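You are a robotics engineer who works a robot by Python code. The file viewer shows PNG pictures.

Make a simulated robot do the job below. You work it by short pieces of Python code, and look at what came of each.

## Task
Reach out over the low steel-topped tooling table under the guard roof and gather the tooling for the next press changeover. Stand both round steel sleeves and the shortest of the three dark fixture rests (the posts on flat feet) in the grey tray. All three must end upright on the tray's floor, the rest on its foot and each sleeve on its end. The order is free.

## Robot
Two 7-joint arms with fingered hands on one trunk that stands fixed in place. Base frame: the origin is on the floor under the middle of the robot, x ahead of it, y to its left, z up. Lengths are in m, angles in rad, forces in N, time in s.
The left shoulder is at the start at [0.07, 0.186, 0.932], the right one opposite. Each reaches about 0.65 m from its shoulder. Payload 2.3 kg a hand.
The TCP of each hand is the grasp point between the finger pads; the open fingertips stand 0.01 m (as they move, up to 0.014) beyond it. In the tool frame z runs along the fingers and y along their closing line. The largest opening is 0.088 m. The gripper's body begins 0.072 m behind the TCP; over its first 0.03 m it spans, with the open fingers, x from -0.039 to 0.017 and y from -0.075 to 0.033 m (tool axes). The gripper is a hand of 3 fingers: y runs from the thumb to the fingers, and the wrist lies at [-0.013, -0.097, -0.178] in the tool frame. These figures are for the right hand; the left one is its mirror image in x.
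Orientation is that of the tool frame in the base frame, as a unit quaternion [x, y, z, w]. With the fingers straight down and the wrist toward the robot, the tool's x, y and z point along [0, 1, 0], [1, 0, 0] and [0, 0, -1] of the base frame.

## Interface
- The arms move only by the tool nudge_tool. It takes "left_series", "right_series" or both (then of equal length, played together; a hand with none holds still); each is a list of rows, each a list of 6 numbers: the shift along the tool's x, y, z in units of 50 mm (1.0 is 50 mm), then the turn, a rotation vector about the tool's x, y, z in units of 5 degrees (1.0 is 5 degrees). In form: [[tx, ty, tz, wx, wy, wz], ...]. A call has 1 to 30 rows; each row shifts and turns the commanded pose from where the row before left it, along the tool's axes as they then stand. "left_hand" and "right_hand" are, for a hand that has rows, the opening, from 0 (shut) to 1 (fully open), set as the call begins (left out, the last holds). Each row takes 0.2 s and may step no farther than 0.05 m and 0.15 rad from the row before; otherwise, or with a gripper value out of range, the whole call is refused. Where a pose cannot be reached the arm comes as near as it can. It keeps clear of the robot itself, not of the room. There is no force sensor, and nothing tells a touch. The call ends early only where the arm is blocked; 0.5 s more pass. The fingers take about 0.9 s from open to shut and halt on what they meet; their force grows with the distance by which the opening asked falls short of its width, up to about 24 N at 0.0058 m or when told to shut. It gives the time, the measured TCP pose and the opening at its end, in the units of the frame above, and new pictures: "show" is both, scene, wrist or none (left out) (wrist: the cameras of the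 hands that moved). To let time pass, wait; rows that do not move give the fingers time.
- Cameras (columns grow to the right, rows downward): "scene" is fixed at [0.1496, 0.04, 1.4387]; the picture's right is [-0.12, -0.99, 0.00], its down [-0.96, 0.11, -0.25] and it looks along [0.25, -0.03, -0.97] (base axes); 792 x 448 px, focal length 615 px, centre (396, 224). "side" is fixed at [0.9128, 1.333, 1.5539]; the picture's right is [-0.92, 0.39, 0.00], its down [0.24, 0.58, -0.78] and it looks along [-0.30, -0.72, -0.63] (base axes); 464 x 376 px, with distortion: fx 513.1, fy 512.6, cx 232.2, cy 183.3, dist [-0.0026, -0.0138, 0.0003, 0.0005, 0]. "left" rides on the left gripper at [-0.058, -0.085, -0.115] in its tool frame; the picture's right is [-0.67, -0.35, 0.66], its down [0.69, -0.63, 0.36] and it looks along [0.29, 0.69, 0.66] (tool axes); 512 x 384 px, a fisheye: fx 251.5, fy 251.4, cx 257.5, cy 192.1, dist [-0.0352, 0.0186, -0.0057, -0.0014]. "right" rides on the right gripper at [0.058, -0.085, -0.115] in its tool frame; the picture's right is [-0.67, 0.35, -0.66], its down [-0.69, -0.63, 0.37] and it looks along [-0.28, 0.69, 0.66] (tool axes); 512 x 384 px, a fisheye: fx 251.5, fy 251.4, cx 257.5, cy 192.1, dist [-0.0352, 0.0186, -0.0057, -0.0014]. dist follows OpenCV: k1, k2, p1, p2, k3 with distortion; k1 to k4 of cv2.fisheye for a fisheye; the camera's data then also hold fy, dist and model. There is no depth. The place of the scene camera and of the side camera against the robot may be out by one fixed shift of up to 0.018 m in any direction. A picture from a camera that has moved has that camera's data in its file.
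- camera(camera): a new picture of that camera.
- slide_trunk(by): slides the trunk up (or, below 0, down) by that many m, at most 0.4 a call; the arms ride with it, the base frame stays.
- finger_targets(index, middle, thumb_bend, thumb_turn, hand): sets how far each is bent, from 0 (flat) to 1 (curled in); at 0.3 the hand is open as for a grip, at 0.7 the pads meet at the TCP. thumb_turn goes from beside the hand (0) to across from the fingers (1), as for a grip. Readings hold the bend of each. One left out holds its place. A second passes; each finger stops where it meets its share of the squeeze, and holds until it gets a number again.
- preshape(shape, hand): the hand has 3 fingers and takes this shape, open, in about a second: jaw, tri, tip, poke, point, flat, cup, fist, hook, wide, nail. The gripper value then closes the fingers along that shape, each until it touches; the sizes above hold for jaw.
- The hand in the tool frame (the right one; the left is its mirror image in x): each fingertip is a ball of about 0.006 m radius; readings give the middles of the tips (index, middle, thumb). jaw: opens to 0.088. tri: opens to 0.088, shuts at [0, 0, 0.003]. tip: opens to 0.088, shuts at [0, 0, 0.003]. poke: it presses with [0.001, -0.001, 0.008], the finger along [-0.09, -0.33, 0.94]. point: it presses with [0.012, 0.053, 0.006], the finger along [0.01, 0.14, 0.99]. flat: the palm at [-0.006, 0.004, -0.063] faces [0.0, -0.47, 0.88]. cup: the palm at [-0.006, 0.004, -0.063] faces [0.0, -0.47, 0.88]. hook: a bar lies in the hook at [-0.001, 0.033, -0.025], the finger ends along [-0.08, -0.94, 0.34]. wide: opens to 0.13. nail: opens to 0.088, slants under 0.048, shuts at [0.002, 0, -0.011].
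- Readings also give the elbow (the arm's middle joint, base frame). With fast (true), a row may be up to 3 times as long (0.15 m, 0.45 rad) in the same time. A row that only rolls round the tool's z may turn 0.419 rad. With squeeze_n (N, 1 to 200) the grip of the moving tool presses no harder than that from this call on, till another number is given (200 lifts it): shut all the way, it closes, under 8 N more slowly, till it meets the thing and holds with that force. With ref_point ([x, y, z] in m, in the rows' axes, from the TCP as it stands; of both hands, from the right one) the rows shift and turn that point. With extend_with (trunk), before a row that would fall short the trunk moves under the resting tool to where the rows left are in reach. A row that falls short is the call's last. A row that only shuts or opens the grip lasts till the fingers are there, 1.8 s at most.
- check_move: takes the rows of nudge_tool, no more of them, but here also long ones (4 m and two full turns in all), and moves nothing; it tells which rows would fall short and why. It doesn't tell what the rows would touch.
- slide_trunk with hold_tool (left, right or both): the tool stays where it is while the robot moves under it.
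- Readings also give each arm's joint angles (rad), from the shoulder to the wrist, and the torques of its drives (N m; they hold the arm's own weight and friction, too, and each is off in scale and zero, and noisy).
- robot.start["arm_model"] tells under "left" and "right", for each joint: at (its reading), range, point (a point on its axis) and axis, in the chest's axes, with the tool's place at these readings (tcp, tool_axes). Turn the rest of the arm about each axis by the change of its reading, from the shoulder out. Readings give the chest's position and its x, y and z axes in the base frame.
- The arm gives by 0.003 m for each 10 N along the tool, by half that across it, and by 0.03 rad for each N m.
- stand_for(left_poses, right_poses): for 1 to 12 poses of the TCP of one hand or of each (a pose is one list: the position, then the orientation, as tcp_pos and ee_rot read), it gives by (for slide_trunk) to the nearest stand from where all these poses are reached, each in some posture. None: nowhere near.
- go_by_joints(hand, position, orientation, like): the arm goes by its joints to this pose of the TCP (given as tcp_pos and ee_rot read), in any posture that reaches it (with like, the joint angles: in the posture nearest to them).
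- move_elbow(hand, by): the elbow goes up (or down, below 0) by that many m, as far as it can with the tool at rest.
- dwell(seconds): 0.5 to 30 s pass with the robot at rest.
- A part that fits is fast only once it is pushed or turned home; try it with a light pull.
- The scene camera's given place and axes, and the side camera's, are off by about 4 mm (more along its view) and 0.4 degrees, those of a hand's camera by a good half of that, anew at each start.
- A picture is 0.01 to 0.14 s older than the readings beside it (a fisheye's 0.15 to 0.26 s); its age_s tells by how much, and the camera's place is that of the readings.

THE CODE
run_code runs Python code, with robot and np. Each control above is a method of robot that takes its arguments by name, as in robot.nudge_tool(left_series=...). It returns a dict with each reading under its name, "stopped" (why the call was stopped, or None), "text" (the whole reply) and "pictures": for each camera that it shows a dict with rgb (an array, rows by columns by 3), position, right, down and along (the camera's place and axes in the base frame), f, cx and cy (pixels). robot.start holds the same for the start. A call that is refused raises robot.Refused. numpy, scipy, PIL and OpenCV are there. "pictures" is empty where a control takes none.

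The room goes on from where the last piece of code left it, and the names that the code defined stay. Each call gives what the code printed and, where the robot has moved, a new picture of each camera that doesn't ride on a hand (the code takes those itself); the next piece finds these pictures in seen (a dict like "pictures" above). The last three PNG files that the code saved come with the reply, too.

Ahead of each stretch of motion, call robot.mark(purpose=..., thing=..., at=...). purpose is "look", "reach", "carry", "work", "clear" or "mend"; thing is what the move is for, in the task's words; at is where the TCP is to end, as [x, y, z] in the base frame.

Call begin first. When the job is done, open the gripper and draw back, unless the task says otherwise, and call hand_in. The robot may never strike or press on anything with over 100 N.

Request:
begin()

```text
The code runs in /workdir/runs/start0.
t: 0.0
left_tcp_pos: [0.4186, 0.1722, 0.716]
left_ee_rot: [0.706, 0.708, 0.0, 0.0]
left_width: 0.088
left_shape: jaw
left_bend: [0.3, 0.3, 0.3, 0.97]
left_fingertips: [[-0.0049, 0.0492, 0.0027], [0.0088, 0.0504, 0.0026], [-0.0002, -0.0496, 0.0009]]
left_joint angles: [2.51, -0.04, -0.012, 2.29, -0.044, 0.459, 0.077]
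left_joint torques: [3.68, 0.21, -0.09, -1.06, 0.02, 0.31, 0.04]
left_elbow: [0.2244, 0.1759, 1.1035]
right_tcp_pos: [0.3803, -0.1325, 0.7375]
right_ee_rot: [0.707, 0.706, 0.037, 0.027]
right_width: 0.0876
right_shape: jaw
right_bend: [0.3, 0.3, 0.3, 0.97]
right_fingertips: [[0.0053, 0.0491, 0.0016], [-0.0086, 0.05, 0.0036], [0.0, -0.05, 0.0016]]
right_joint angles: [2.632, -0.038, 0.225, 2.555, 0.3, 0.71, -0.119]
right_joint torques: [4.58, -1.23, 0.23, 21.05, -0.2, 0.78, 0.16]
right_elbow: [0.201, -0.17, 1.122]
trunk travel left (down, up): [-0.49, 0.35]
chest position: [0.0307, 0.001, 0.9339]
chest axes: [[0.9994, 0.0002, -0.0335], [-0.0002, 1.0, -0.0005], [0.0335, 0.0005, 0.9994]]
at 0 s; pictures: scene, side
```

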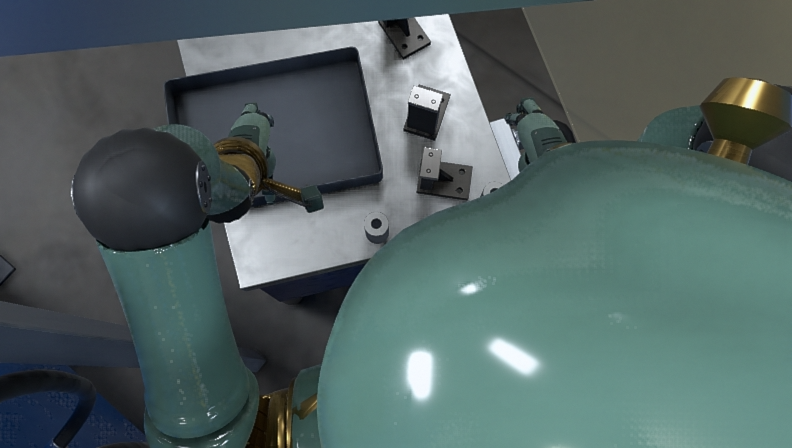

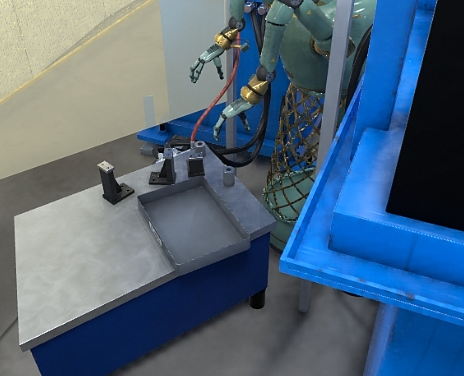

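```python
from PIL import Image
import cv2, json
S=robot.start
print({k:(v if k not in('pictures','text') else None) for k,v in S.items()})
P=S['pictures']
for k,v in P.items():
    print(k,{a:b for a,b in v.items() if a!='rgb'})
def save(rgb,name,box=None,s=1):
    im=Image.fromarray(rgb)
    if box: im=im.crop(box)
    im=im.resize((int(im.width*s),int(im.height*s)),Image.LANCZOS); im.save(name)
save(P['scene']['rgb'],'a.png',(340,0,560,260),4)
save(P['side']['rgb'],'b.png',(80,110,300,290),5)
L0=robot.camera(camera='left'); R0=robot.camera(camera='right')
print(L0['text'])
for r in (L0,R0):
  for k,v in r['pictures'].items():
    print(k,{a:b for a,b in v.items() if a!='rgb'})
save(np.hstack([L0['pictures']['left']['rgb'],R0['pictures']['right']['rgb']]),'c.png',None,1.8)
```

```text
{'stopped': None, 'text': None, 't': 0.0, 'left_tcp_pos': [0.4186, 0.1722, 0.716], 'left_ee_rot': [0.706, 0.708, 0.0, 0.0], 'left_width': 0.088, 'left_shape': 'jaw', 'left_bend': [0.3, 0.3, 0.3, 0.97], 'left_fingertips': [[-0.0049, 0.0492, 0.0027], [0.0088, 0.0504, 0.0026], [-0.0002, -0.0496, 0.0009]], 'left_joint angles': [2.51, -0.04, -0.012, 2.29, -0.044, 0.459, 0.077], 'left_joint torques': [3.68, 0.21, -0.09, -1.06, 0.02, 0.31, 0.04], 'left_elbow': [0.2244, 0.1759, 1.1035], 'right_tcp_pos': [0.3803, -0.1325, 0.7375], 'right_ee_rot': [0.707, 0.706, 0.037, 0.027], 'right_width': 0.0876, 'right_shape': 'jaw', 'right_bend': [0.3, 0.3, 0.3, 0.97], 'right_fingertips': [[0.0053, 0.0491, 0.0016], [-0.0086, 0.05, 0.0036], [0.0, -0.05, 0.0016]], 'right_joint angles': [2.632, -0.038, 0.225, 2.555, 0.3, 0.71, -0.119], 'right_joint torques': [4.58, -1.23, 0.23, 21.05, -0.2, 0.78, 0.16], 'right_elbow': [0.201, -0.17, 1.122], 'trunk travel left (down, up)': [-0.49, 0.35], 'chest position': [0.0307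, 0.001, 0.9339], 'chest axes': [[0.9994, 0.0002, -0.0335], [-0.0002, 1.0, -0.0005], [0.0335, 0.0005, 0.9994]], 'pictures': None, 'arm_model': {'left': {'at': [2.51066, -0.04067, -0.01134, 2.29022, -0.04276, 0.45885, 0.07592], 'range': [[-1.15192, 2.96706], [-0.40143, 2.56563], [-2.56563, 2.56563], [0.03491, 2.51327], [-2.86234, 2.86234], [-2.00713, 2.00713], [-3.00197, 3.00197]], 'point': [[0.0388, 0.1318, -0.0004], [0.0388, 0.1855, -0.0004], [0.0774, 0.1827, 0.0563], [0.1865, 0.1764, 0.1757], [0.2258, 0.1782, 0.1161], [0.2619, 0.1834, -0.0228], [0.2979, 0.1836, -0.0644]], 'axis': [[0.0, -1.0, -0.0005], [-0.8268, -0.0003, 0.5626], [-0.5621, 0.0411, -0.8261], [0.0134, 0.9991, 0.0405], [-0.2517, -0.0359, 0.9671], [-0.0549, -0.9972, -0.0513], [-0.6536, -0.0029, 0.7568]], 'slides': [False, False, False, False, False, False, False], 'tcp': [0.3705, 0.1713, -0.1938], 'tool_axes': [[-0.0026, 1.0, 0.0016], [0.9978, 0.0025, 0.0665], [0.0665, 0.0018, -0.9978]]}, 'right': {'at': [2.63231, -0.0384, 0.2248, 2.55446, 0.29985, 0.71, -0.11816], 'range': [[-1.15192, 2.96706], [-0.40143, 2.56563], [-2.56563, 2.56563], [0.03491, 2.51327], [-2.86234, 2.86234], [-2.00713, 2.00713], [-3.00197, 3.00197]], 'point': [[0.0388, -0.1327, -0.0006], [0.0388, -0.1864, -0.0006], [0.0703, -0.1838, 0.0604], [0.1634, -0.1726, 0.1922], [0.1924, -0.1616, 0.1279], [0.2062, -0.1484, -0.0145], [0.2458, -0.1478, -0.0527]], 'axis': [[0.0, -1.0, -0.0005], [0.8889, 0.0002, -0.4581], [0.4577, 0.038, 0.8883], [-0.2154, 0.9741, 0.0693], [0.0967, 0.0919, -0.9911], [-0.0812, -0.9917, -0.0999], [0.7199, 0.0109, -0.6939]], 'slides': [False, False, False, False, False, False, False], 'tcp': [0.3299, -0.1332, -0.1746], 'tool_axes': [[-0.0006, 0.9999, 0.0151], [0.9876, -0.0018, 0.1573], [0.1573, 0.015, -0.9874]]}}}
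scene {'position': array([0.1496, 0.04  , 1.4387]), 'right': array([-0.1161, -0.9932,  0.    ]), 'down': array([-0.9623,  0.1125, -0.2478]), 'along': array([ 0.2461, -0.0288, -0.9688]), 'f': 615.4, 'cx': 396.0, 'cy': 224.0, 'age_s': 0.072}
right {'position': array([ 0.2846, -0.0757,  0.8441]), 'right': array([ 0.2869, -0.6812,  0.6736]), 'down': array([-0.5952, -0.6778, -0.4318]), 'along': array([ 0.7507, -0.2769, -0.5999]), 'f': 251.5, 'cx': 257.5, 'cy': 192.1, 'fy': 251.4, 'dist': array([-0.0352,  0.0186, -0.0057, -0.0014]), 'model': 'fisheye', 'age_s': 0.187}
left {'position': array([0.3342, 0.1125, 0.8305]), 'right': array([-0.3475, -0.6702, -0.6558]), 'down': array([-0.6316,  0.6843, -0.3646]), 'along': array([ 0.6931,  0.2875, -0.6611]), 'f': 251.5, 'cx': 257.5, 'cy': 192.1, 'fy': 251.4, 'dist': array([-0.0352,  0.0186, -0.0057, -0.0014]), 'model': 'fisheye', 'age_s': 0.207}
side {'position': array([0.9128, 1.333 , 1.5539]), 'right': array([-0.9218,  0.3876,  0.    ]), 'down': array([ 0.2435,  0.5791, -0.778 ]), 'along': array([-0.3016, -0.7172, -0.6282]), 'f': 513.1, 'cx': 232.2, 'cy': 183.3, 'fy': 512.6, 'dist': array([-0.0026, -0.0138,  0.0003,  0.0005,  0.    ]), 'model': 'radial', 'age_s': 0.078}
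taken
left {'position': array([0.3342, 0.1125, 0.8305]), 'right': array([-0.3475, -0.6702, -0.6558]), 'down': array([-0.6316,  0.6843, -0.3646]), 'along': array([ 0.6931,  0.2875, -0.6611]), 'f': 251.5, 'cx': 257.5, 'cy': 192.1, 'fy': 251.4, 'dist': array([-0.0352,  0.0186, -0.0057, -0.0014]), 'model': 'fisheye', 'age_s': 0.207}
right {'position': array([ 0.2846, -0.0757,  0.8441]), 'right': array([ 0.2869, -0.6812,  0.6736]), 'down': array([-0.5952, -0.6778, -0.4318]), 'along': array([ 0.7507, -0.2769, -0.5999]), 'f': 251.5, 'cx': 257.5, 'cy': 192.1, 'fy': 251.4, 'dist': array([-0.0352,  0.0186, -0.0057, -0.0014]), 'model': 'fisheye', 'age_s': 0.187}
at 0 s; pictures: a.png, b.png, c.png
```

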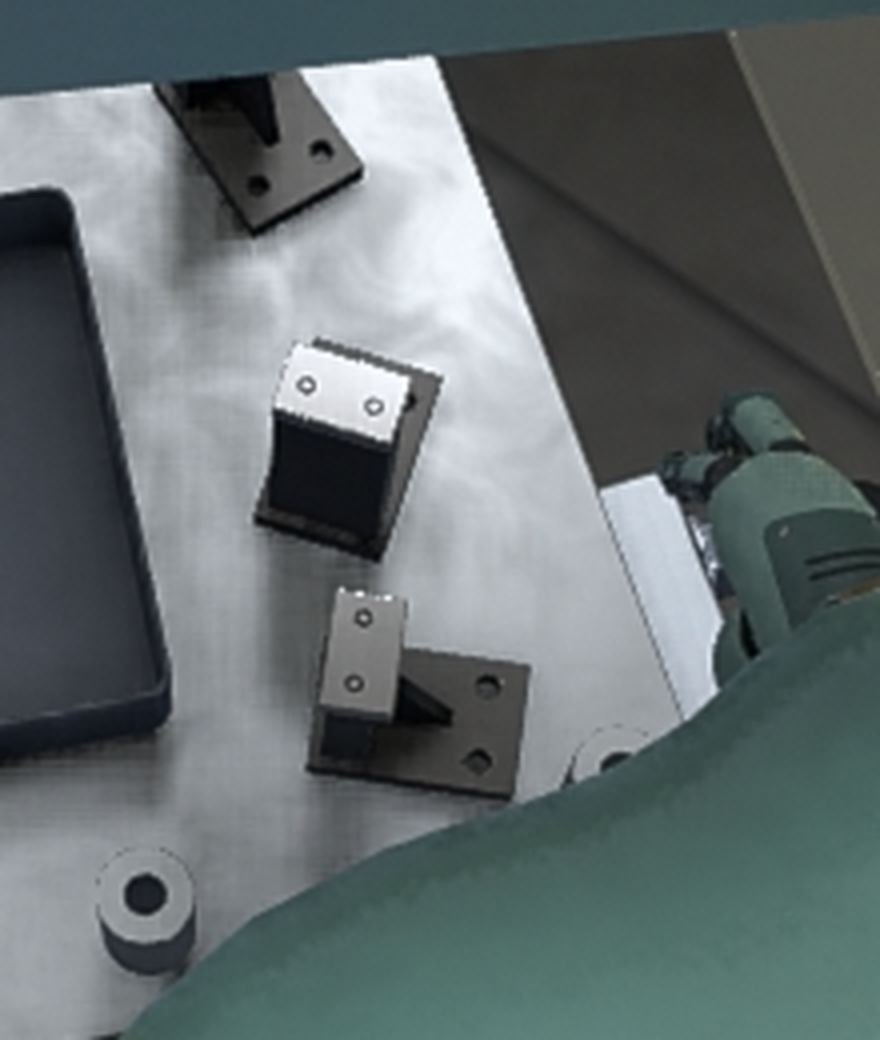

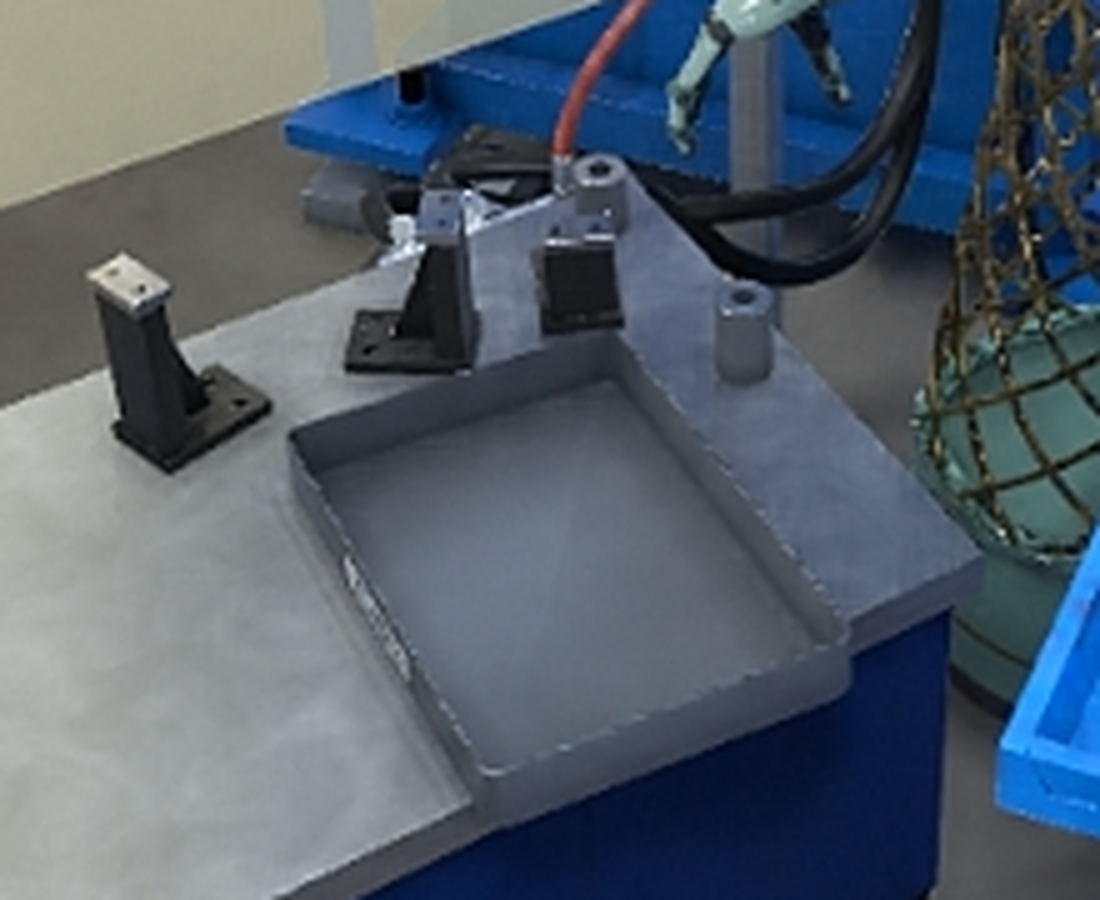

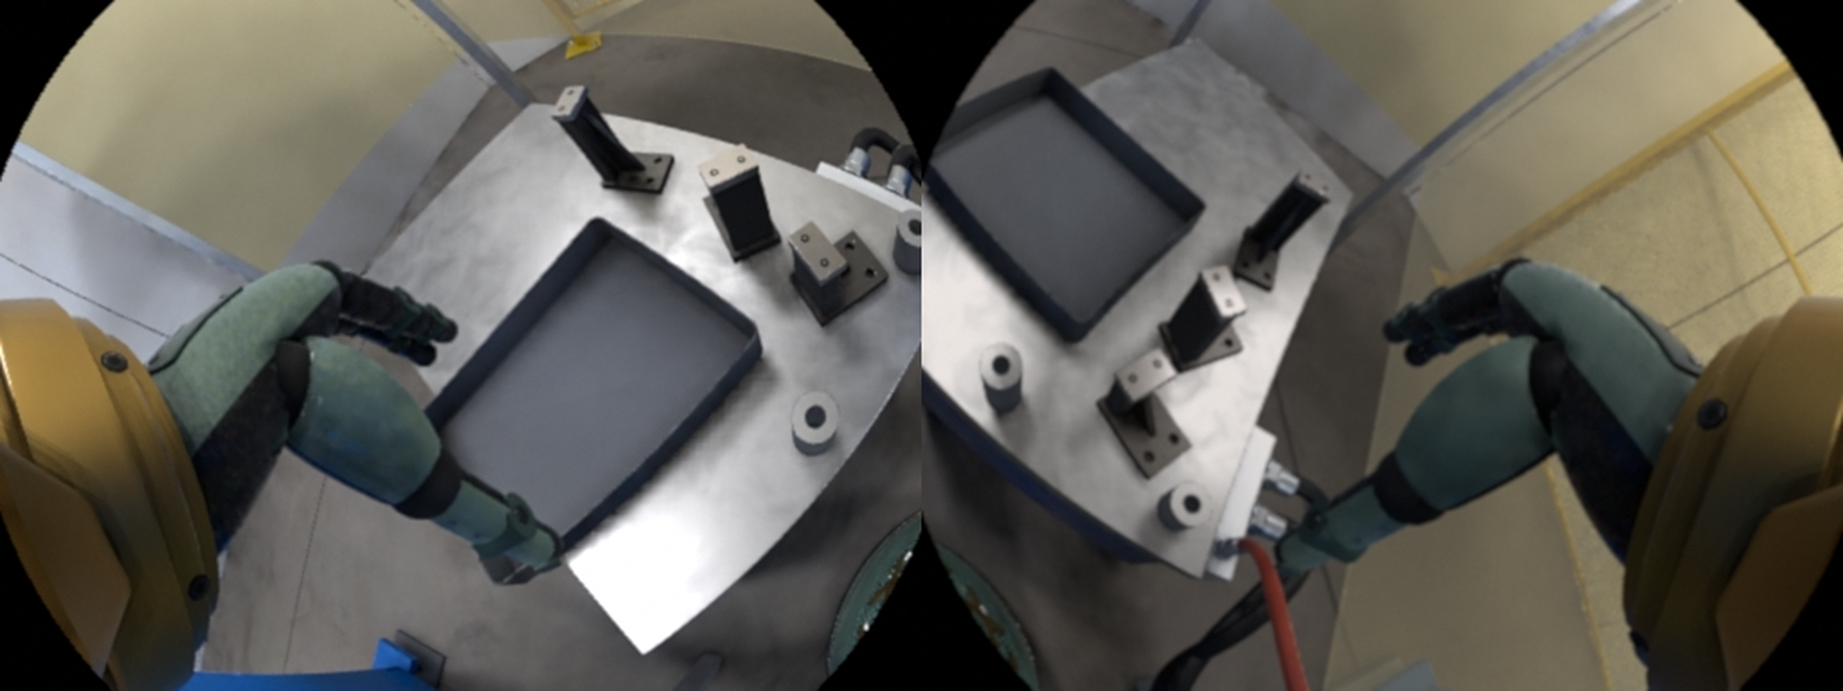

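```python
from PIL import ImageDraw
from scipy.spatial.transform import Rotation as Rot
from scipy.optimize import least_squares
def proj(c,X):
    X=np.atleast_2d(np.array(X,float))-c['position']
    p=np.stack([X@c['right'],X@c['down'],X@c['along']],1)
    fx=c['f']; fy=c.get('fy',fx)
    m=c.get('model')
    if m=='fisheye':
        r=np.hypot(p[:,0],p[:,1]); th=np.arctan2(r,p[:,2]); k=c['dist']
        td=th*(1+k[0]*th**2+k[1]*th**4+k[2]*th**6+k[3]*th**8)
        u=p[:,0]/r*td; v=p[:,1]/r*td
    else:
        u=p[:,0]/p[:,2]; v=p[:,1]/p[:,2]
        if m=='radial':
            k=c['dist']; r2=u*u+v*v; g=1+k[0]*r2+k[1]*r2**2+k[4]*r2**3
            u,v=u*g+2*k[2]*u*v+k[3]*(r2+2*u*u), v*g+k[2]*(r2+2*v*v)+2*k[3]*u*v
    return np.stack([fx*u+c['cx'],fy*v+c['cy']],1)
def ray(c,px):
    fx=c['f']; fy=c.get('fy',fx)
    u=(px[0]-c['cx'])/fx; v=(px[1]-c['cy'])/fy
    m=c.get('model')
    if m=='fisheye':
        td=np.hypot(u,v); th=td; k=c['dist']
        for _ in range(30): th=td/(1+k[0]*th**2+k[1]*th**4+k[2]*th**6+k[3]*th**8)
        d=np.array([u/td*np.sin(th),v/td*np.sin(th),np.cos(th)])
    elif m=='radial':
        K=np.array([[fx,0,c['cx']],[0,fy,c['cy']],[0,0,1]])
        q=cv2.undistortPoints(np.array([[px]],float),K,c['dist'])[0,0]; d=np.array([q[0],q[1],1])
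    else: d=np.array([u,v,1])
    d=d[0]*c['right']+d[1]*c['down']+d[2]*c['along']
    return d/np.linalg.norm(d)
def onz(c,px,z):
    d=ray(c,px); return c['position']+d*(z-c['position'][2])/d[2]
def tri(obs):
    A=np.zeros((3,3));b=np.zeros(3)
    for c,px in obs:
        d=ray(c,px);M=np.eye(3)-np.outer(d,d);A+=M;b+=M@c['position']
    X=np.linalg.solve(A,b)
    return X,[np.round(proj(c,X)[0]-px,1) for c,px in obs]
def zoom(c,box,s,name,pts=None,lines=None,gamma=1.0,grid=10):
    rgb=c['rgb']
    if gamma!=1: rgb=(255*(rgb/255.)**gamma).astype(np.uint8)
    im=Image.fromarray(rgb).crop(box); im=im.resize((im.width*s,im.height*s),Image.BICUBIC)
    d=ImageDraw.Draw(im)
    f=lambda p:((p[0]+0.5-box[0])*s,(p[1]+0.5-box[1])*s)
    if grid:
        for x in range((box[0]//grid+1)*grid,box[2],grid):
            X=f((x,0))[0]; d.line([(X,0),(X,8)],fill=(255,255,0)); d.text((X-8,9),str(x),fill=(255,255,0))
        for y in range((box[1]//grid+1)*grid,box[3],grid):
            Y=f((0,y))[1]; d.line([(0,Y),(8,Y)],fill=(255,255,0)); d.text((10,Y-5),str(y),fill=(255,255,0))
    if pts is not None:
        for p in pts:
            x,y=f(p); d.ellipse([x-2,y-2,x+2,y+2],fill=(255,0,0))
    if lines is not None:
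        for l in lines: d.line([f(p) for p in l],fill=(0,255,0),width=1)
    if name: im.save(name)
    return im
CS=P['scene'];CD=P['side'];CL=L0['pictures']['left'];CR=R0['pictures']['right']
zoom(CL,(290,30,512,280),5,'a.png',gamma=0.7)
zoom(CR,(10,80,250,330),5,'b.png',gamma=0.7)
zoom(CS,(0,0,792,448),2,'c.png',gamma=0.7,grid=20)
```

```text
at 0 s; pictures: a.png, b.png, c.png
```

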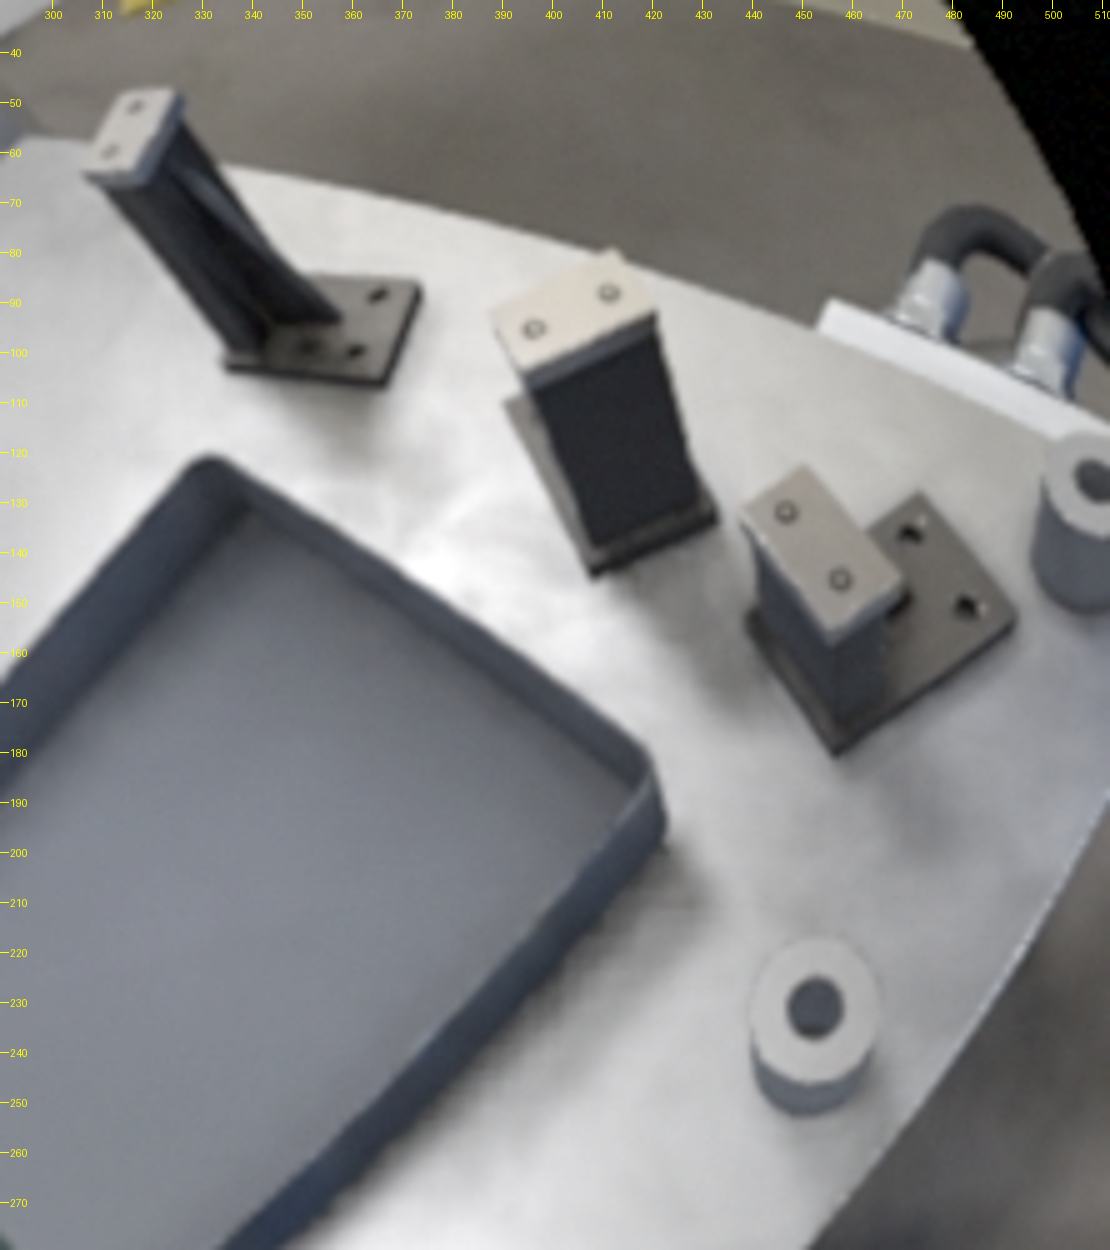

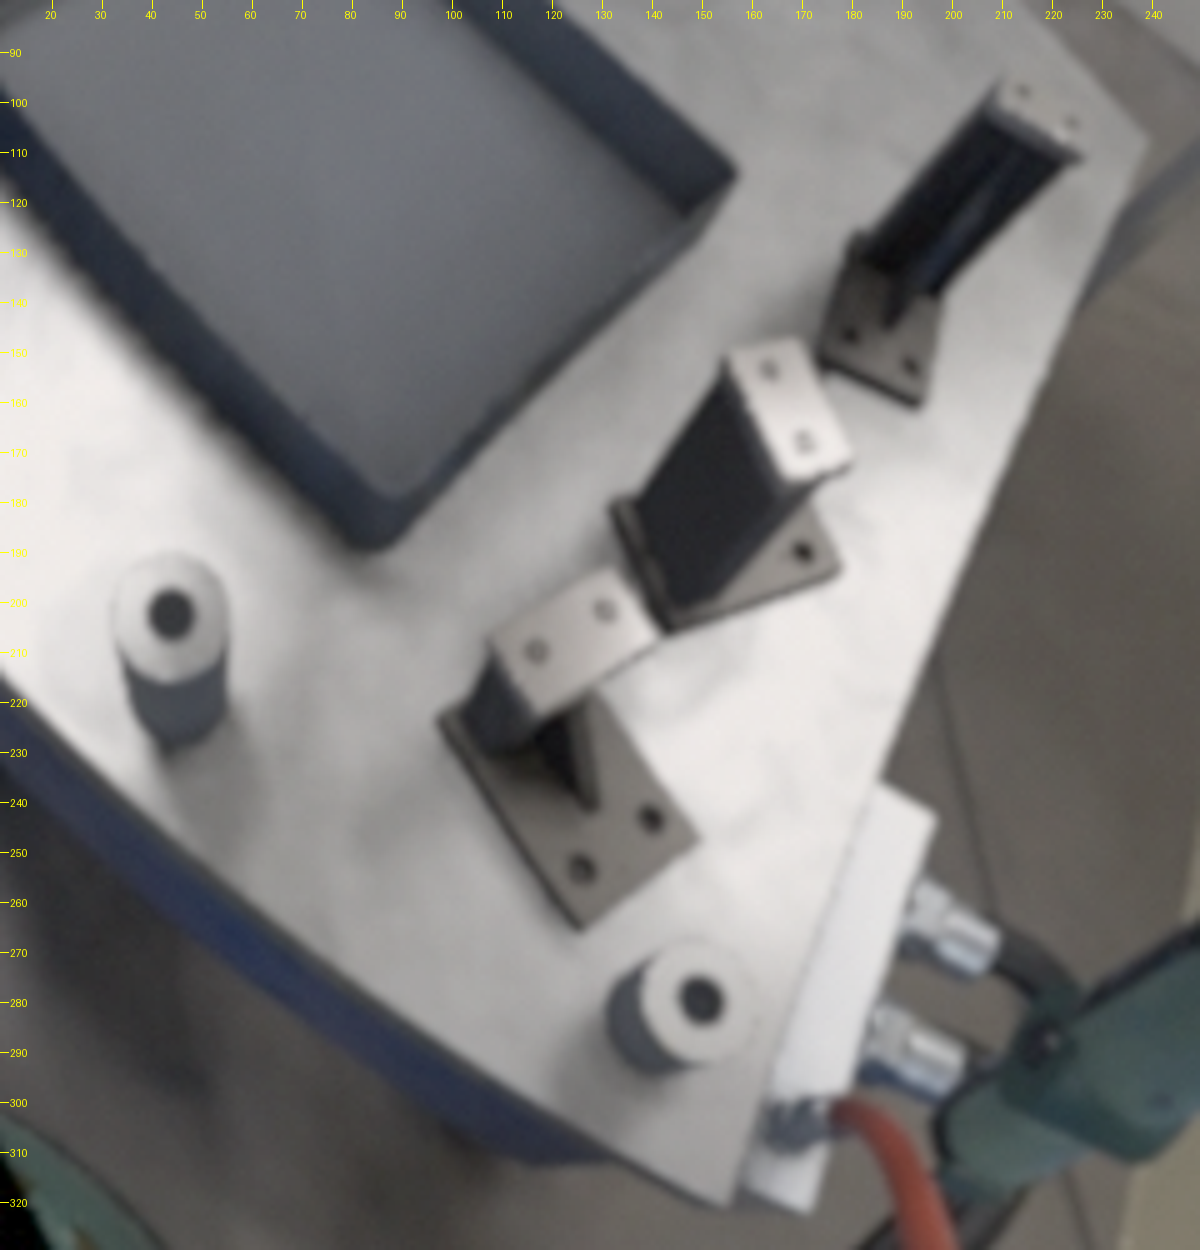

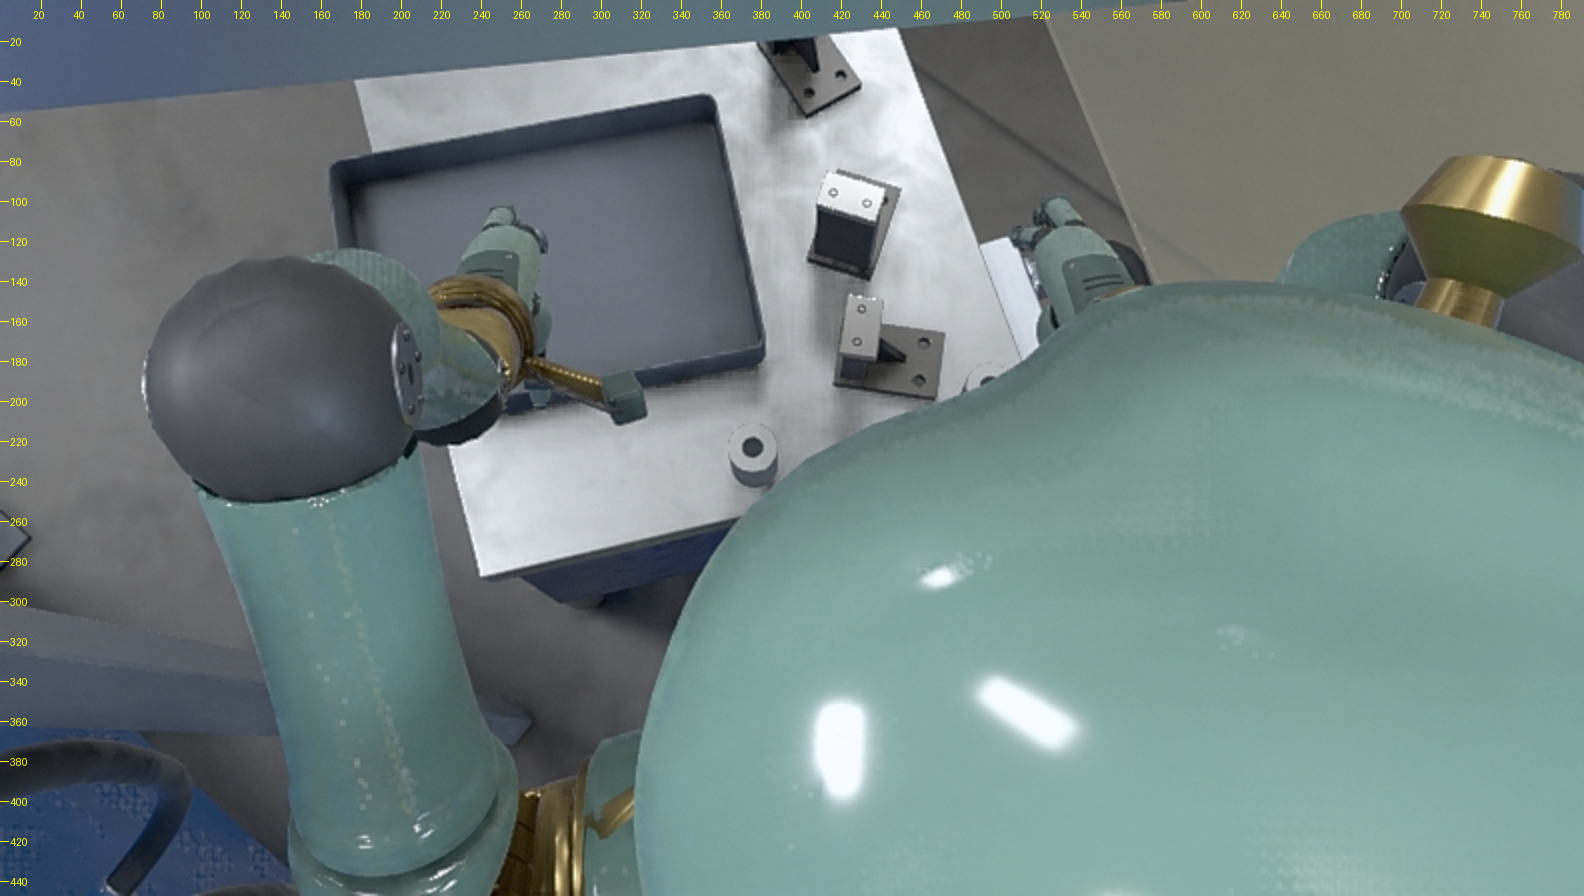

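```python
s_=lambda x,y:np.array([340+x/4-.5,y/4-.5])
s2=lambda x,y:np.array([x/2-.5,y/2-.5])
l_=lambda x,y:np.array([290+x/5-.5,30+y/5-.5])
l2=lambda x,y:np.array([x/1.8-.5,y/1.8-.5])
r_=lambda x,y:np.array([10+x/5-.5,80+y/5-.5])
d_=lambda x,y:np.array([80+x/5-.5,110+y/5-.5])
cams={'S':CS,'L':CL,'R':CR,'D':CD}
OBS={
's1':{'S':s_(145.5,894),'L':l_(816,1007),'R':r_(171,614),'D':d_(744,297)},
's2':{'L':l_(1097,481),'R':r_(701,1001),'D':d_(599,168)},
'Af':{'S':s_(364,617),'L':l_(786,512),'R':r_(604,610)},
'An':{'S':s_(354,683),'L':l_(840,580),'R':r_(537,651)},
'Bl':{'S':s_(306.5,385),'L':l_(534,329),'R':r_(769,370)},
'Br':{'S':s_(374,406),'L':l_(609,293),'R':r_(804,442)},
'Cl':{'L':l_(110,152),'R':r_(1022,91),'D':d_(143,290)},
'Cr':{'L':l_(136,107),'R':r_(1072,123),'D':d_(116,270)},
'Ahf':{'S':s_(488,686),'L':l_(912,531),'R':r_(651,818)},
'Ahn':{'S':s_(478,761),'L':l_(969,607),'R':r_(582,869)},
'Chl':{'S':s_(258,185),'L':l_(356,352),'R':r_(851,334),'D':d_(240,404)},
'Chr':{'S':s_(321,150),'L':l_(378,295),'R':r_(911,366)},
'Tnl':{'S':s2(481,577),'L':l2(645,654),'D':d_(982,560)},
'Tnr':{'R':r_(731,1206),'D':d_(622,165)},
}
for k,o in OBS.items():
    X,e=tri([(cams[c],p) for c,p in o.items()]); 
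    Xh=tri([(cams[c],p) for c,p in o.items() if c in 'LR'])[0] if 'L' in o and 'R' in o else None
    print(k,X.round(4),list(o),e,None if Xh is None else Xh.round(4))
def adj(c,v):
    c=dict(c); R=Rot.from_rotvec(v[3:]).as_matrix()
    c['position']=c['position']+v[:3]
    for k in('right','down','along'): c[k]=R@c[k]
    return c
def BA(cams,OBS,sig):
    ck=list(cams); pk=list(OBS)
    X0=np.array([tri([(cams[c],p) for c,p in OBS[k].items()])[0] for k in pk])
    def res(x):
        cs={c:adj(cams[c],x[6*i:6*i+6]) for i,c in enumerate(ck)}
        X=x[6*len(ck):].reshape(-1,3); r=[]
        for j,k in enumerate(pk):
            for c,p in OBS[k].items(): r+=list((proj(cs[c],X[j])[0]-p)/0.4)
        for i,c in enumerate(ck): r+=list(x[6*i:6*i+3]/sig[c][0])+list(x[6*i+3:6*i+6]/sig[c][1])
        return np.array(r)
    o=least_squares(res,np.r_[np.zeros(6*len(ck)),X0.ravel()],loss='soft_l1',f_scale=2)
    x=o.x
    cs={c:adj(cams[c],x[6*i:6*i+6]) for i,c in enumerate(ck)}
    X=dict(zip(pk,x[6*len(ck):].reshape(-1,3)))
    for i,c in enumerate(ck): print(c,x[6*i:6*i+3].round(4),np.degrees(x[6*i+3:6*i+6]).round(2))
    for k in pk: print(k,X[k].round(4),{c:list((proj(cs[c],X[k])[0]-p).round(1)) for c,p in OBS[k].items()})
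    return cs,X
sig={'S':(.011,.006),'D':(.011,.006),'L':(.002,.004),'R':(.002,.004)}
C,XP=BA(cams,OBS,sig)
zoom(CD,(0,0,464,376),3,'a.png',gamma=0.8,grid=20)
```

```text
s1 [0.3861 0.0463 0.4931] ['S', 'L', 'R', 'D'] [array([-1.2,  5.7]), array([ 1.6, -3.1]), array([ 3. , -4.1]), array([0. , 0.3])] [0.3844 0.049  0.4804]
s2 [ 0.4155 -0.1479  0.48  ] ['L', 'R', 'D'] [array([ 1.4, -2. ]), array([ 2.3, -2.3]), array([1.5, 1.3])] [ 0.4161 -0.1494  0.4695]
Af [ 0.4921 -0.0536  0.4921] ['S', 'L', 'R'] [array([-1.9,  5.5]), array([-1.5, -0.5]), array([ 4.8, -0.8])] [ 0.4834 -0.0497  0.4997]
An [ 0.4639 -0.0461  0.4934] ['S', 'L', 'R'] [array([-1.7,  5.6]), array([-1.3, -0.9]), array([ 4.5, -1.3])] [ 0.457  -0.043   0.4984]
Bl [ 0.5813 -0.0399  0.5291] ['S', 'L', 'R'] [array([-2. ,  4.5]), array([-1.7,  0.4]), array([4.7, 0.3])] [ 0.5675 -0.0355  0.5399]
Br [ 0.5691 -0.0659  0.529 ] ['S', 'L', 'R'] [array([-1.8,  4.5]), array([-1.8,  0.5]), array([4.6, 0.2])] [ 0.556  -0.0608  0.5397]
Cl [ 0.77   -0.0153  0.564 ] ['L', 'R', 'D'] [array([ 0.5, -0.6]), array([ 2.2, -1. ]), array([1.2, 1.5])] [ 0.7684 -0.0135  0.562 ]
Cr [ 0.7815 -0.041   0.5643] ['L', 'R', 'D'] [array([ 0.5, -0.8]), array([ 2.4, -1. ]), array([1.4, 1.8])] [ 0.7801 -0.0389  0.5617]
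Ahf [ 0.4776 -0.1101  0.4292] ['S', 'L', 'R'] [array([-1.3,  5.3]), array([-1.2, -0.4]), array([ 4. , -1.4])] [ 0.47   -0.1058  0.4364]
Ahn [ 0.444  -0.1006  0.4301] ['S', 'L', 'R'] [array([-1.4,  5.5]), array([-1.1, -1.1]), array([ 3.7, -1.6])] [ 0.438  -0.0974  0.434 ]
Chl [ 0.7218 -0.0384  0.4378] ['S', 'L', 'R', 'D'] [array([-1.7,  6. ]), array([-0.4, -1.8]), array([ 3.6, -1.3]), array([0. , 1.1])] [ 0.7154 -0.0347  0.4362]
Chr [ 0.7545 -0.072   0.416 ] ['S', 'L', 'R'] [array([-1.7,  3.2]), array([-1.1,  0.9]), array([3.3, 0.5])] [ 0.7309 -0.0658  0.4349]
Tnl [0.3219 0.2791 0.4285] ['S', 'L', 'D'] [array([-0.2,  3.6]), array([-1.5, -1. ]), array([-1.1, -0.3])] None
Tnr [ 0.3763 -0.2034  0.4398] ['R', 'D'] [array([ 4.1, -1.7]), array([1.9, 0.7])] None
S [-0.0083  0.0063 -0.0071] [-0.12  0.22  0.24]
L [-0.0014  0.     -0.0003] [0.07 0.13 0.05]
R [ 0.0016 -0.0003  0.0005] [-0.06 -0.12 -0.03]
D [ 0.0037  0.0015 -0.001 ] [ 0.26 -0.21 -0.36]
s1 [0.3844 0.0489 0.4804] {'S': [np.float64(-0.1), np.float64(-0.0)], 'L': [np.float64(0.1), np.float64(0.0)], 'R': [np.float64(-0.1), np.float64(0.0)], 'D': [np.float64(-0.4), np.float64(-0.0)]}
s2 [ 0.4162 -0.1496  0.4694] {'L': [np.float64(0.0), np.float64(-0.1)], 'R': [np.float64(-0.2), np.float64(0.0)], 'D': [np.float64(-0.1), np.float64(0.1)]}
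Af [ 0.4841 -0.0503  0.4987] {'S': [np.float64(-0.2), np.float64(0.1)], 'L': [np.float64(0.1), np.float64(0.0)], 'R': [np.float64(0.2), np.float64(0.0)]}
An [ 0.4573 -0.0432  0.4978] {'S': [np.float64(0.0), np.float64(-0.1)], 'L': [np.float64(0.0), np.float64(0.0)], 'R': [np.float64(-0.1), np.float64(0.0)]}
Bl [ 0.5684 -0.036   0.539 ] {'S': [np.float64(-0.0), np.float64(-0.0)], 'L': [np.float64(0.0), np.float64(0.0)], 'R': [np.float64(0.0), np.float64(-0.0)]}
Br [ 0.5566 -0.0613  0.539 ] {'S': [np.float64(-0.1), np.float64(-0.1)], 'L': [np.float64(0.1), np.float64(-0.0)], 'R': [np.float64(-0.0), np.float64(0.0)]}
Cl [ 0.7715 -0.0139  0.5602] {'L': [np.float64(0.0), np.float64(0.1)], 'R': [np.float64(-0.0), np.float64(-0.0)], 'D': [np.float64(-0.1), np.float64(-0.2)]}
Cr [ 0.7826 -0.0396  0.5604] {'L': [np.float64(0.0), np.float64(-0.1)], 'R': [np.float64(0.0), np.float64(-0.1)], 'D': [np.float64(0.1), np.float64(0.1)]}
Ahf [ 0.4705 -0.1061  0.4357] {'S': [np.float64(0.2), np.float64(0.0)], 'L': [np.float64(0.0), np.float64(0.1)], 'R': [np.float64(0.0), np.float64(-0.2)]}
Ahn [ 0.4384 -0.0976  0.4332] {'S': [np.float64(0.2), np.float64(0.1)], 'L': [np.float64(-0.2), np.float64(-0.1)], 'R': [np.float64(-0.2), np.float64(0.0)]}
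Chl [ 0.7199 -0.0357  0.4316] {'S': [np.float64(-0.1), np.float64(-0.0)], 'L': [np.float64(-0.2), np.float64(0.0)], 'R': [np.float64(0.0), np.float64(0.4)], 'D': [np.float64(-0.1), np.float64(-0.2)]}
Chr [ 0.7338 -0.0664  0.4323] {'S': [np.float64(0.1), np.float64(0.0)], 'L': [np.float64(-0.0), np.float64(0.1)], 'R': [np.float64(0.0), np.float64(-0.1)]}
Tnl [0.3159 0.2849 0.4126] {'S': [np.float64(0.1), np.float64(-0.0)], 'L': [np.float64(-0.1), np.float64(-0.0)], 'D': [np.float64(0.1), np.float64(0.0)]}
Tnr [ 0.3756 -0.2044  0.4256] {'R': [np.float64(0.2), np.float64(-0.1)], 'D': [np.float64(0.7), np.float64(0.2)]}
at 0 s; pictures: a.png
```

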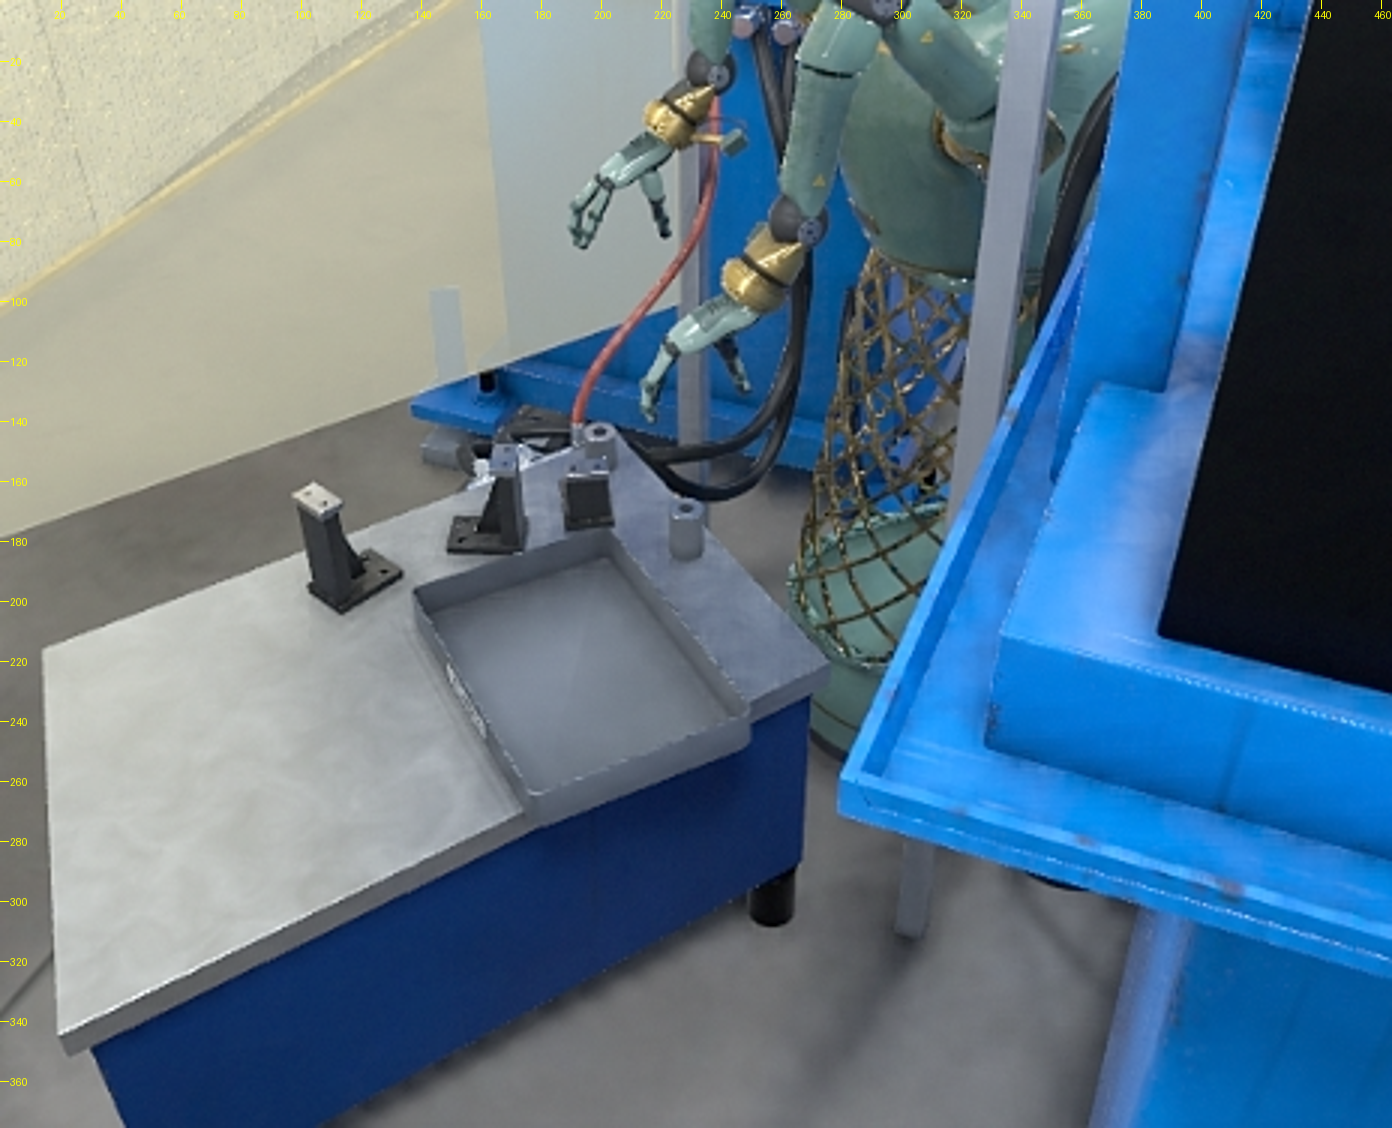

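```python
d3=lambda x,y:np.array([x/3-.5,y/3-.5])
r2=lambda x,y:np.array([(x-921.6)/1.8-.5,y/1.8-.5])
def T(**o):
    X,e=tri([(C[c],p) for c,p in o.items()]); return X.round(4),[list(map(float,x)) for x in e]
print('tray rim far right',T(S=s_(66,192),L=l_(210,457),R=r_(738,172),D=d_(290,435)))
print('tray rim near right',T(S=s_(163,680),L=l_(651,760),R=r_(388,503),D=d_(612,328)))
print('tray rim far left',T(S=s2(332,166),R=r2(1051,68),D=d_(487,772)))
print('A foot corners',T(S=s_(512,793),L=l_(1016,618),R=r_(580,930)),T(S=s_(530,665),L=l_(919,491),R=r_(700,838)),T(S=s_(308,767),L=l_(836,750),R=r_(440,718)))
print('A cap',T(S=s_(338,588),L=l_(741,510),R=r_(613,567)),T(S=s_(407,597),L=l_(803,464),R=r_(660,633)),T(S=s_(392,717),L=l_(903,580),R=r_(534,713)),T(S=s_(320,708),L=l_(832,633),R=r_(487,640)))
print('B cap',T(S=s_(273,406),L=l_(524,372),R=r_(725,347)),T(S=s_(391,441),L=l_(657,305),R=r_(786,477)))
print('gusset toe',T(S=s_(452,718),R=r_(592,806)))
print('hose foot',T(R=r_(800,1108),D=d_(563,160)))
for z in (0.42,0.425):
  print('table',z,[onz(C['D'],d3(*p),z).round(3) for p in [(43,651),(58,1034),(828,661),(612,425)]], onz(C['S'],s2(481,575),z).round(3), onz(C['L'],l2(645,652),z).round(3))
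print('post',onz(C['D'],d3(910,935),0),onz(C['S'],s2(520,730),0))
for z in (1.0,1.1,1.2,1.3): print('roof edge',z,onz(C['S'],(0,55),z).round(3),onz(C['S'],(590,0),z).round(3))
def circ(c,r,z,n=40):
    a=np.linspace(0,2*np.pi,n); return np.c_[c[0]+r*np.cos(a),c[1]+r*np.sin(a),np.full(n,z)]
def panel(cs,X,curves,half=22,s=10,gamma=.8):
    ims=[]
    for c in cs:
        p=proj(c,X)[0].astype(int); box=(p[0]-half,p[1]-half,p[0]+half,p[1]+half)
        ims.append(np.array(zoom(c,box,s,None,lines=[proj(c,q) for q in curves],gamma=gamma,grid=0)))
    return np.hstack(ims)
rows=[]
for k,r in(('s1',.019),('s2',.02)):
    X=XP[k]; rows.append(panel(C.values(),X-[0,0,.02],[circ(X,r,X[2]),circ(X,r,.424)],half=26,s=8))
Image.fromarray(np.vstack(rows)).save('a.png')
```

```text
tray rim far right (array([0.7043, 0.0516, 0.4673]), [[-0.6, 0.5], [-0.5, -0.3], [0.1, 0.6], [-0.1, -0.2]])
tray rim near right (array([0.4745, 0.0317, 0.4688]), [[0.5, 1.5], [0.8, 1.2], [1.2, -1.9], [-0.3, 0.0]])
tray rim far left (array([0.6767, 0.3807, 0.467 ]), [[0.3, -1.0], [0.2, 0.0], [0.8, 0.2]])
A foot corners (array([ 0.4239, -0.1103,  0.4264]), [[-0.2, 0.6], [-0.1, -0.2], [0.4, -0.2]]) (array([ 0.4799, -0.1255,  0.4295]), [[-0.3, 0.1], [-0.0, -0.0], [0.2, 0.1]]) (array([ 0.4464, -0.0265,  0.4255]), [[0.3, -0.1], [-0.2, -0.1], [-0.4, 0.0]])
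A cap (array([ 0.4979, -0.0422,  0.4973]), [[0.2, 0.2], [-0.5, -0.4], [-0.3, 0.1]]) (array([ 0.4908, -0.0682,  0.499 ]), [[-0.4, -0.0], [-0.2, -0.6], [-0.2, 0.5]]) (array([ 0.441 , -0.0556,  0.4997]), [[-0.4, -0.1], [0.2, 0.1], [0.3, 0.1]]) (array([ 0.4497, -0.0292,  0.4947]), [[0.3, -0.2], [0.1, 0.3], [-0.1, -0.2]])
B cap (array([ 0.5602, -0.021 ,  0.54  ]), [[-0.5, 0.2], [-0.2, -0.5], [-0.0, 0.4]]) (array([ 0.5402, -0.0655,  0.54  ]), [[-0.3, 0.2], [-0.1, -0.1], [0.2, 0.2]])
gusset toe (array([ 0.4553, -0.0873,  0.4436]), [[-0.1, 0.2], [0.2, -0.1]])
hose foot (array([ 0.4206, -0.2071,  0.4395]), [[2.3, -0.8], [1.0, 0.5]])
table 0.42 [array([ 1.09 , -0.065,  0.42 ]), array([1.121, 0.437, 0.42 ]), array([0.318, 0.284, 0.42 ]), array([ 0.373, -0.224,  0.42 ])] [0.316 0.283 0.42 ] [0.318 0.281 0.42 ]
table 0.425 [array([ 1.089, -0.059,  0.425]), array([1.12 , 0.441, 0.425]), array([0.32 , 0.289, 0.425]), array([ 0.375, -0.217,  0.425])] [0.315 0.282 0.425] [0.318 0.279 0.425]
post [2.24764980e-01 3.69246741e-01 2.22044605e-16] [0.20722478 0.34659091 0.        ]
roof edge 1.0 [0.418 0.323 1.   ] [ 0.415 -0.141  1.   ]
roof edge 1.1 [0.354 0.259 1.1  ] [ 0.352 -0.098  1.1  ]
roof edge 1.2 [0.29  0.195 1.2  ] [ 0.288 -0.054  1.2  ]
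roof edge 1.3 [0.226 0.131 1.3  ] [ 0.225 -0.011  1.3  ]
at 0 s; pictures: a.png
```

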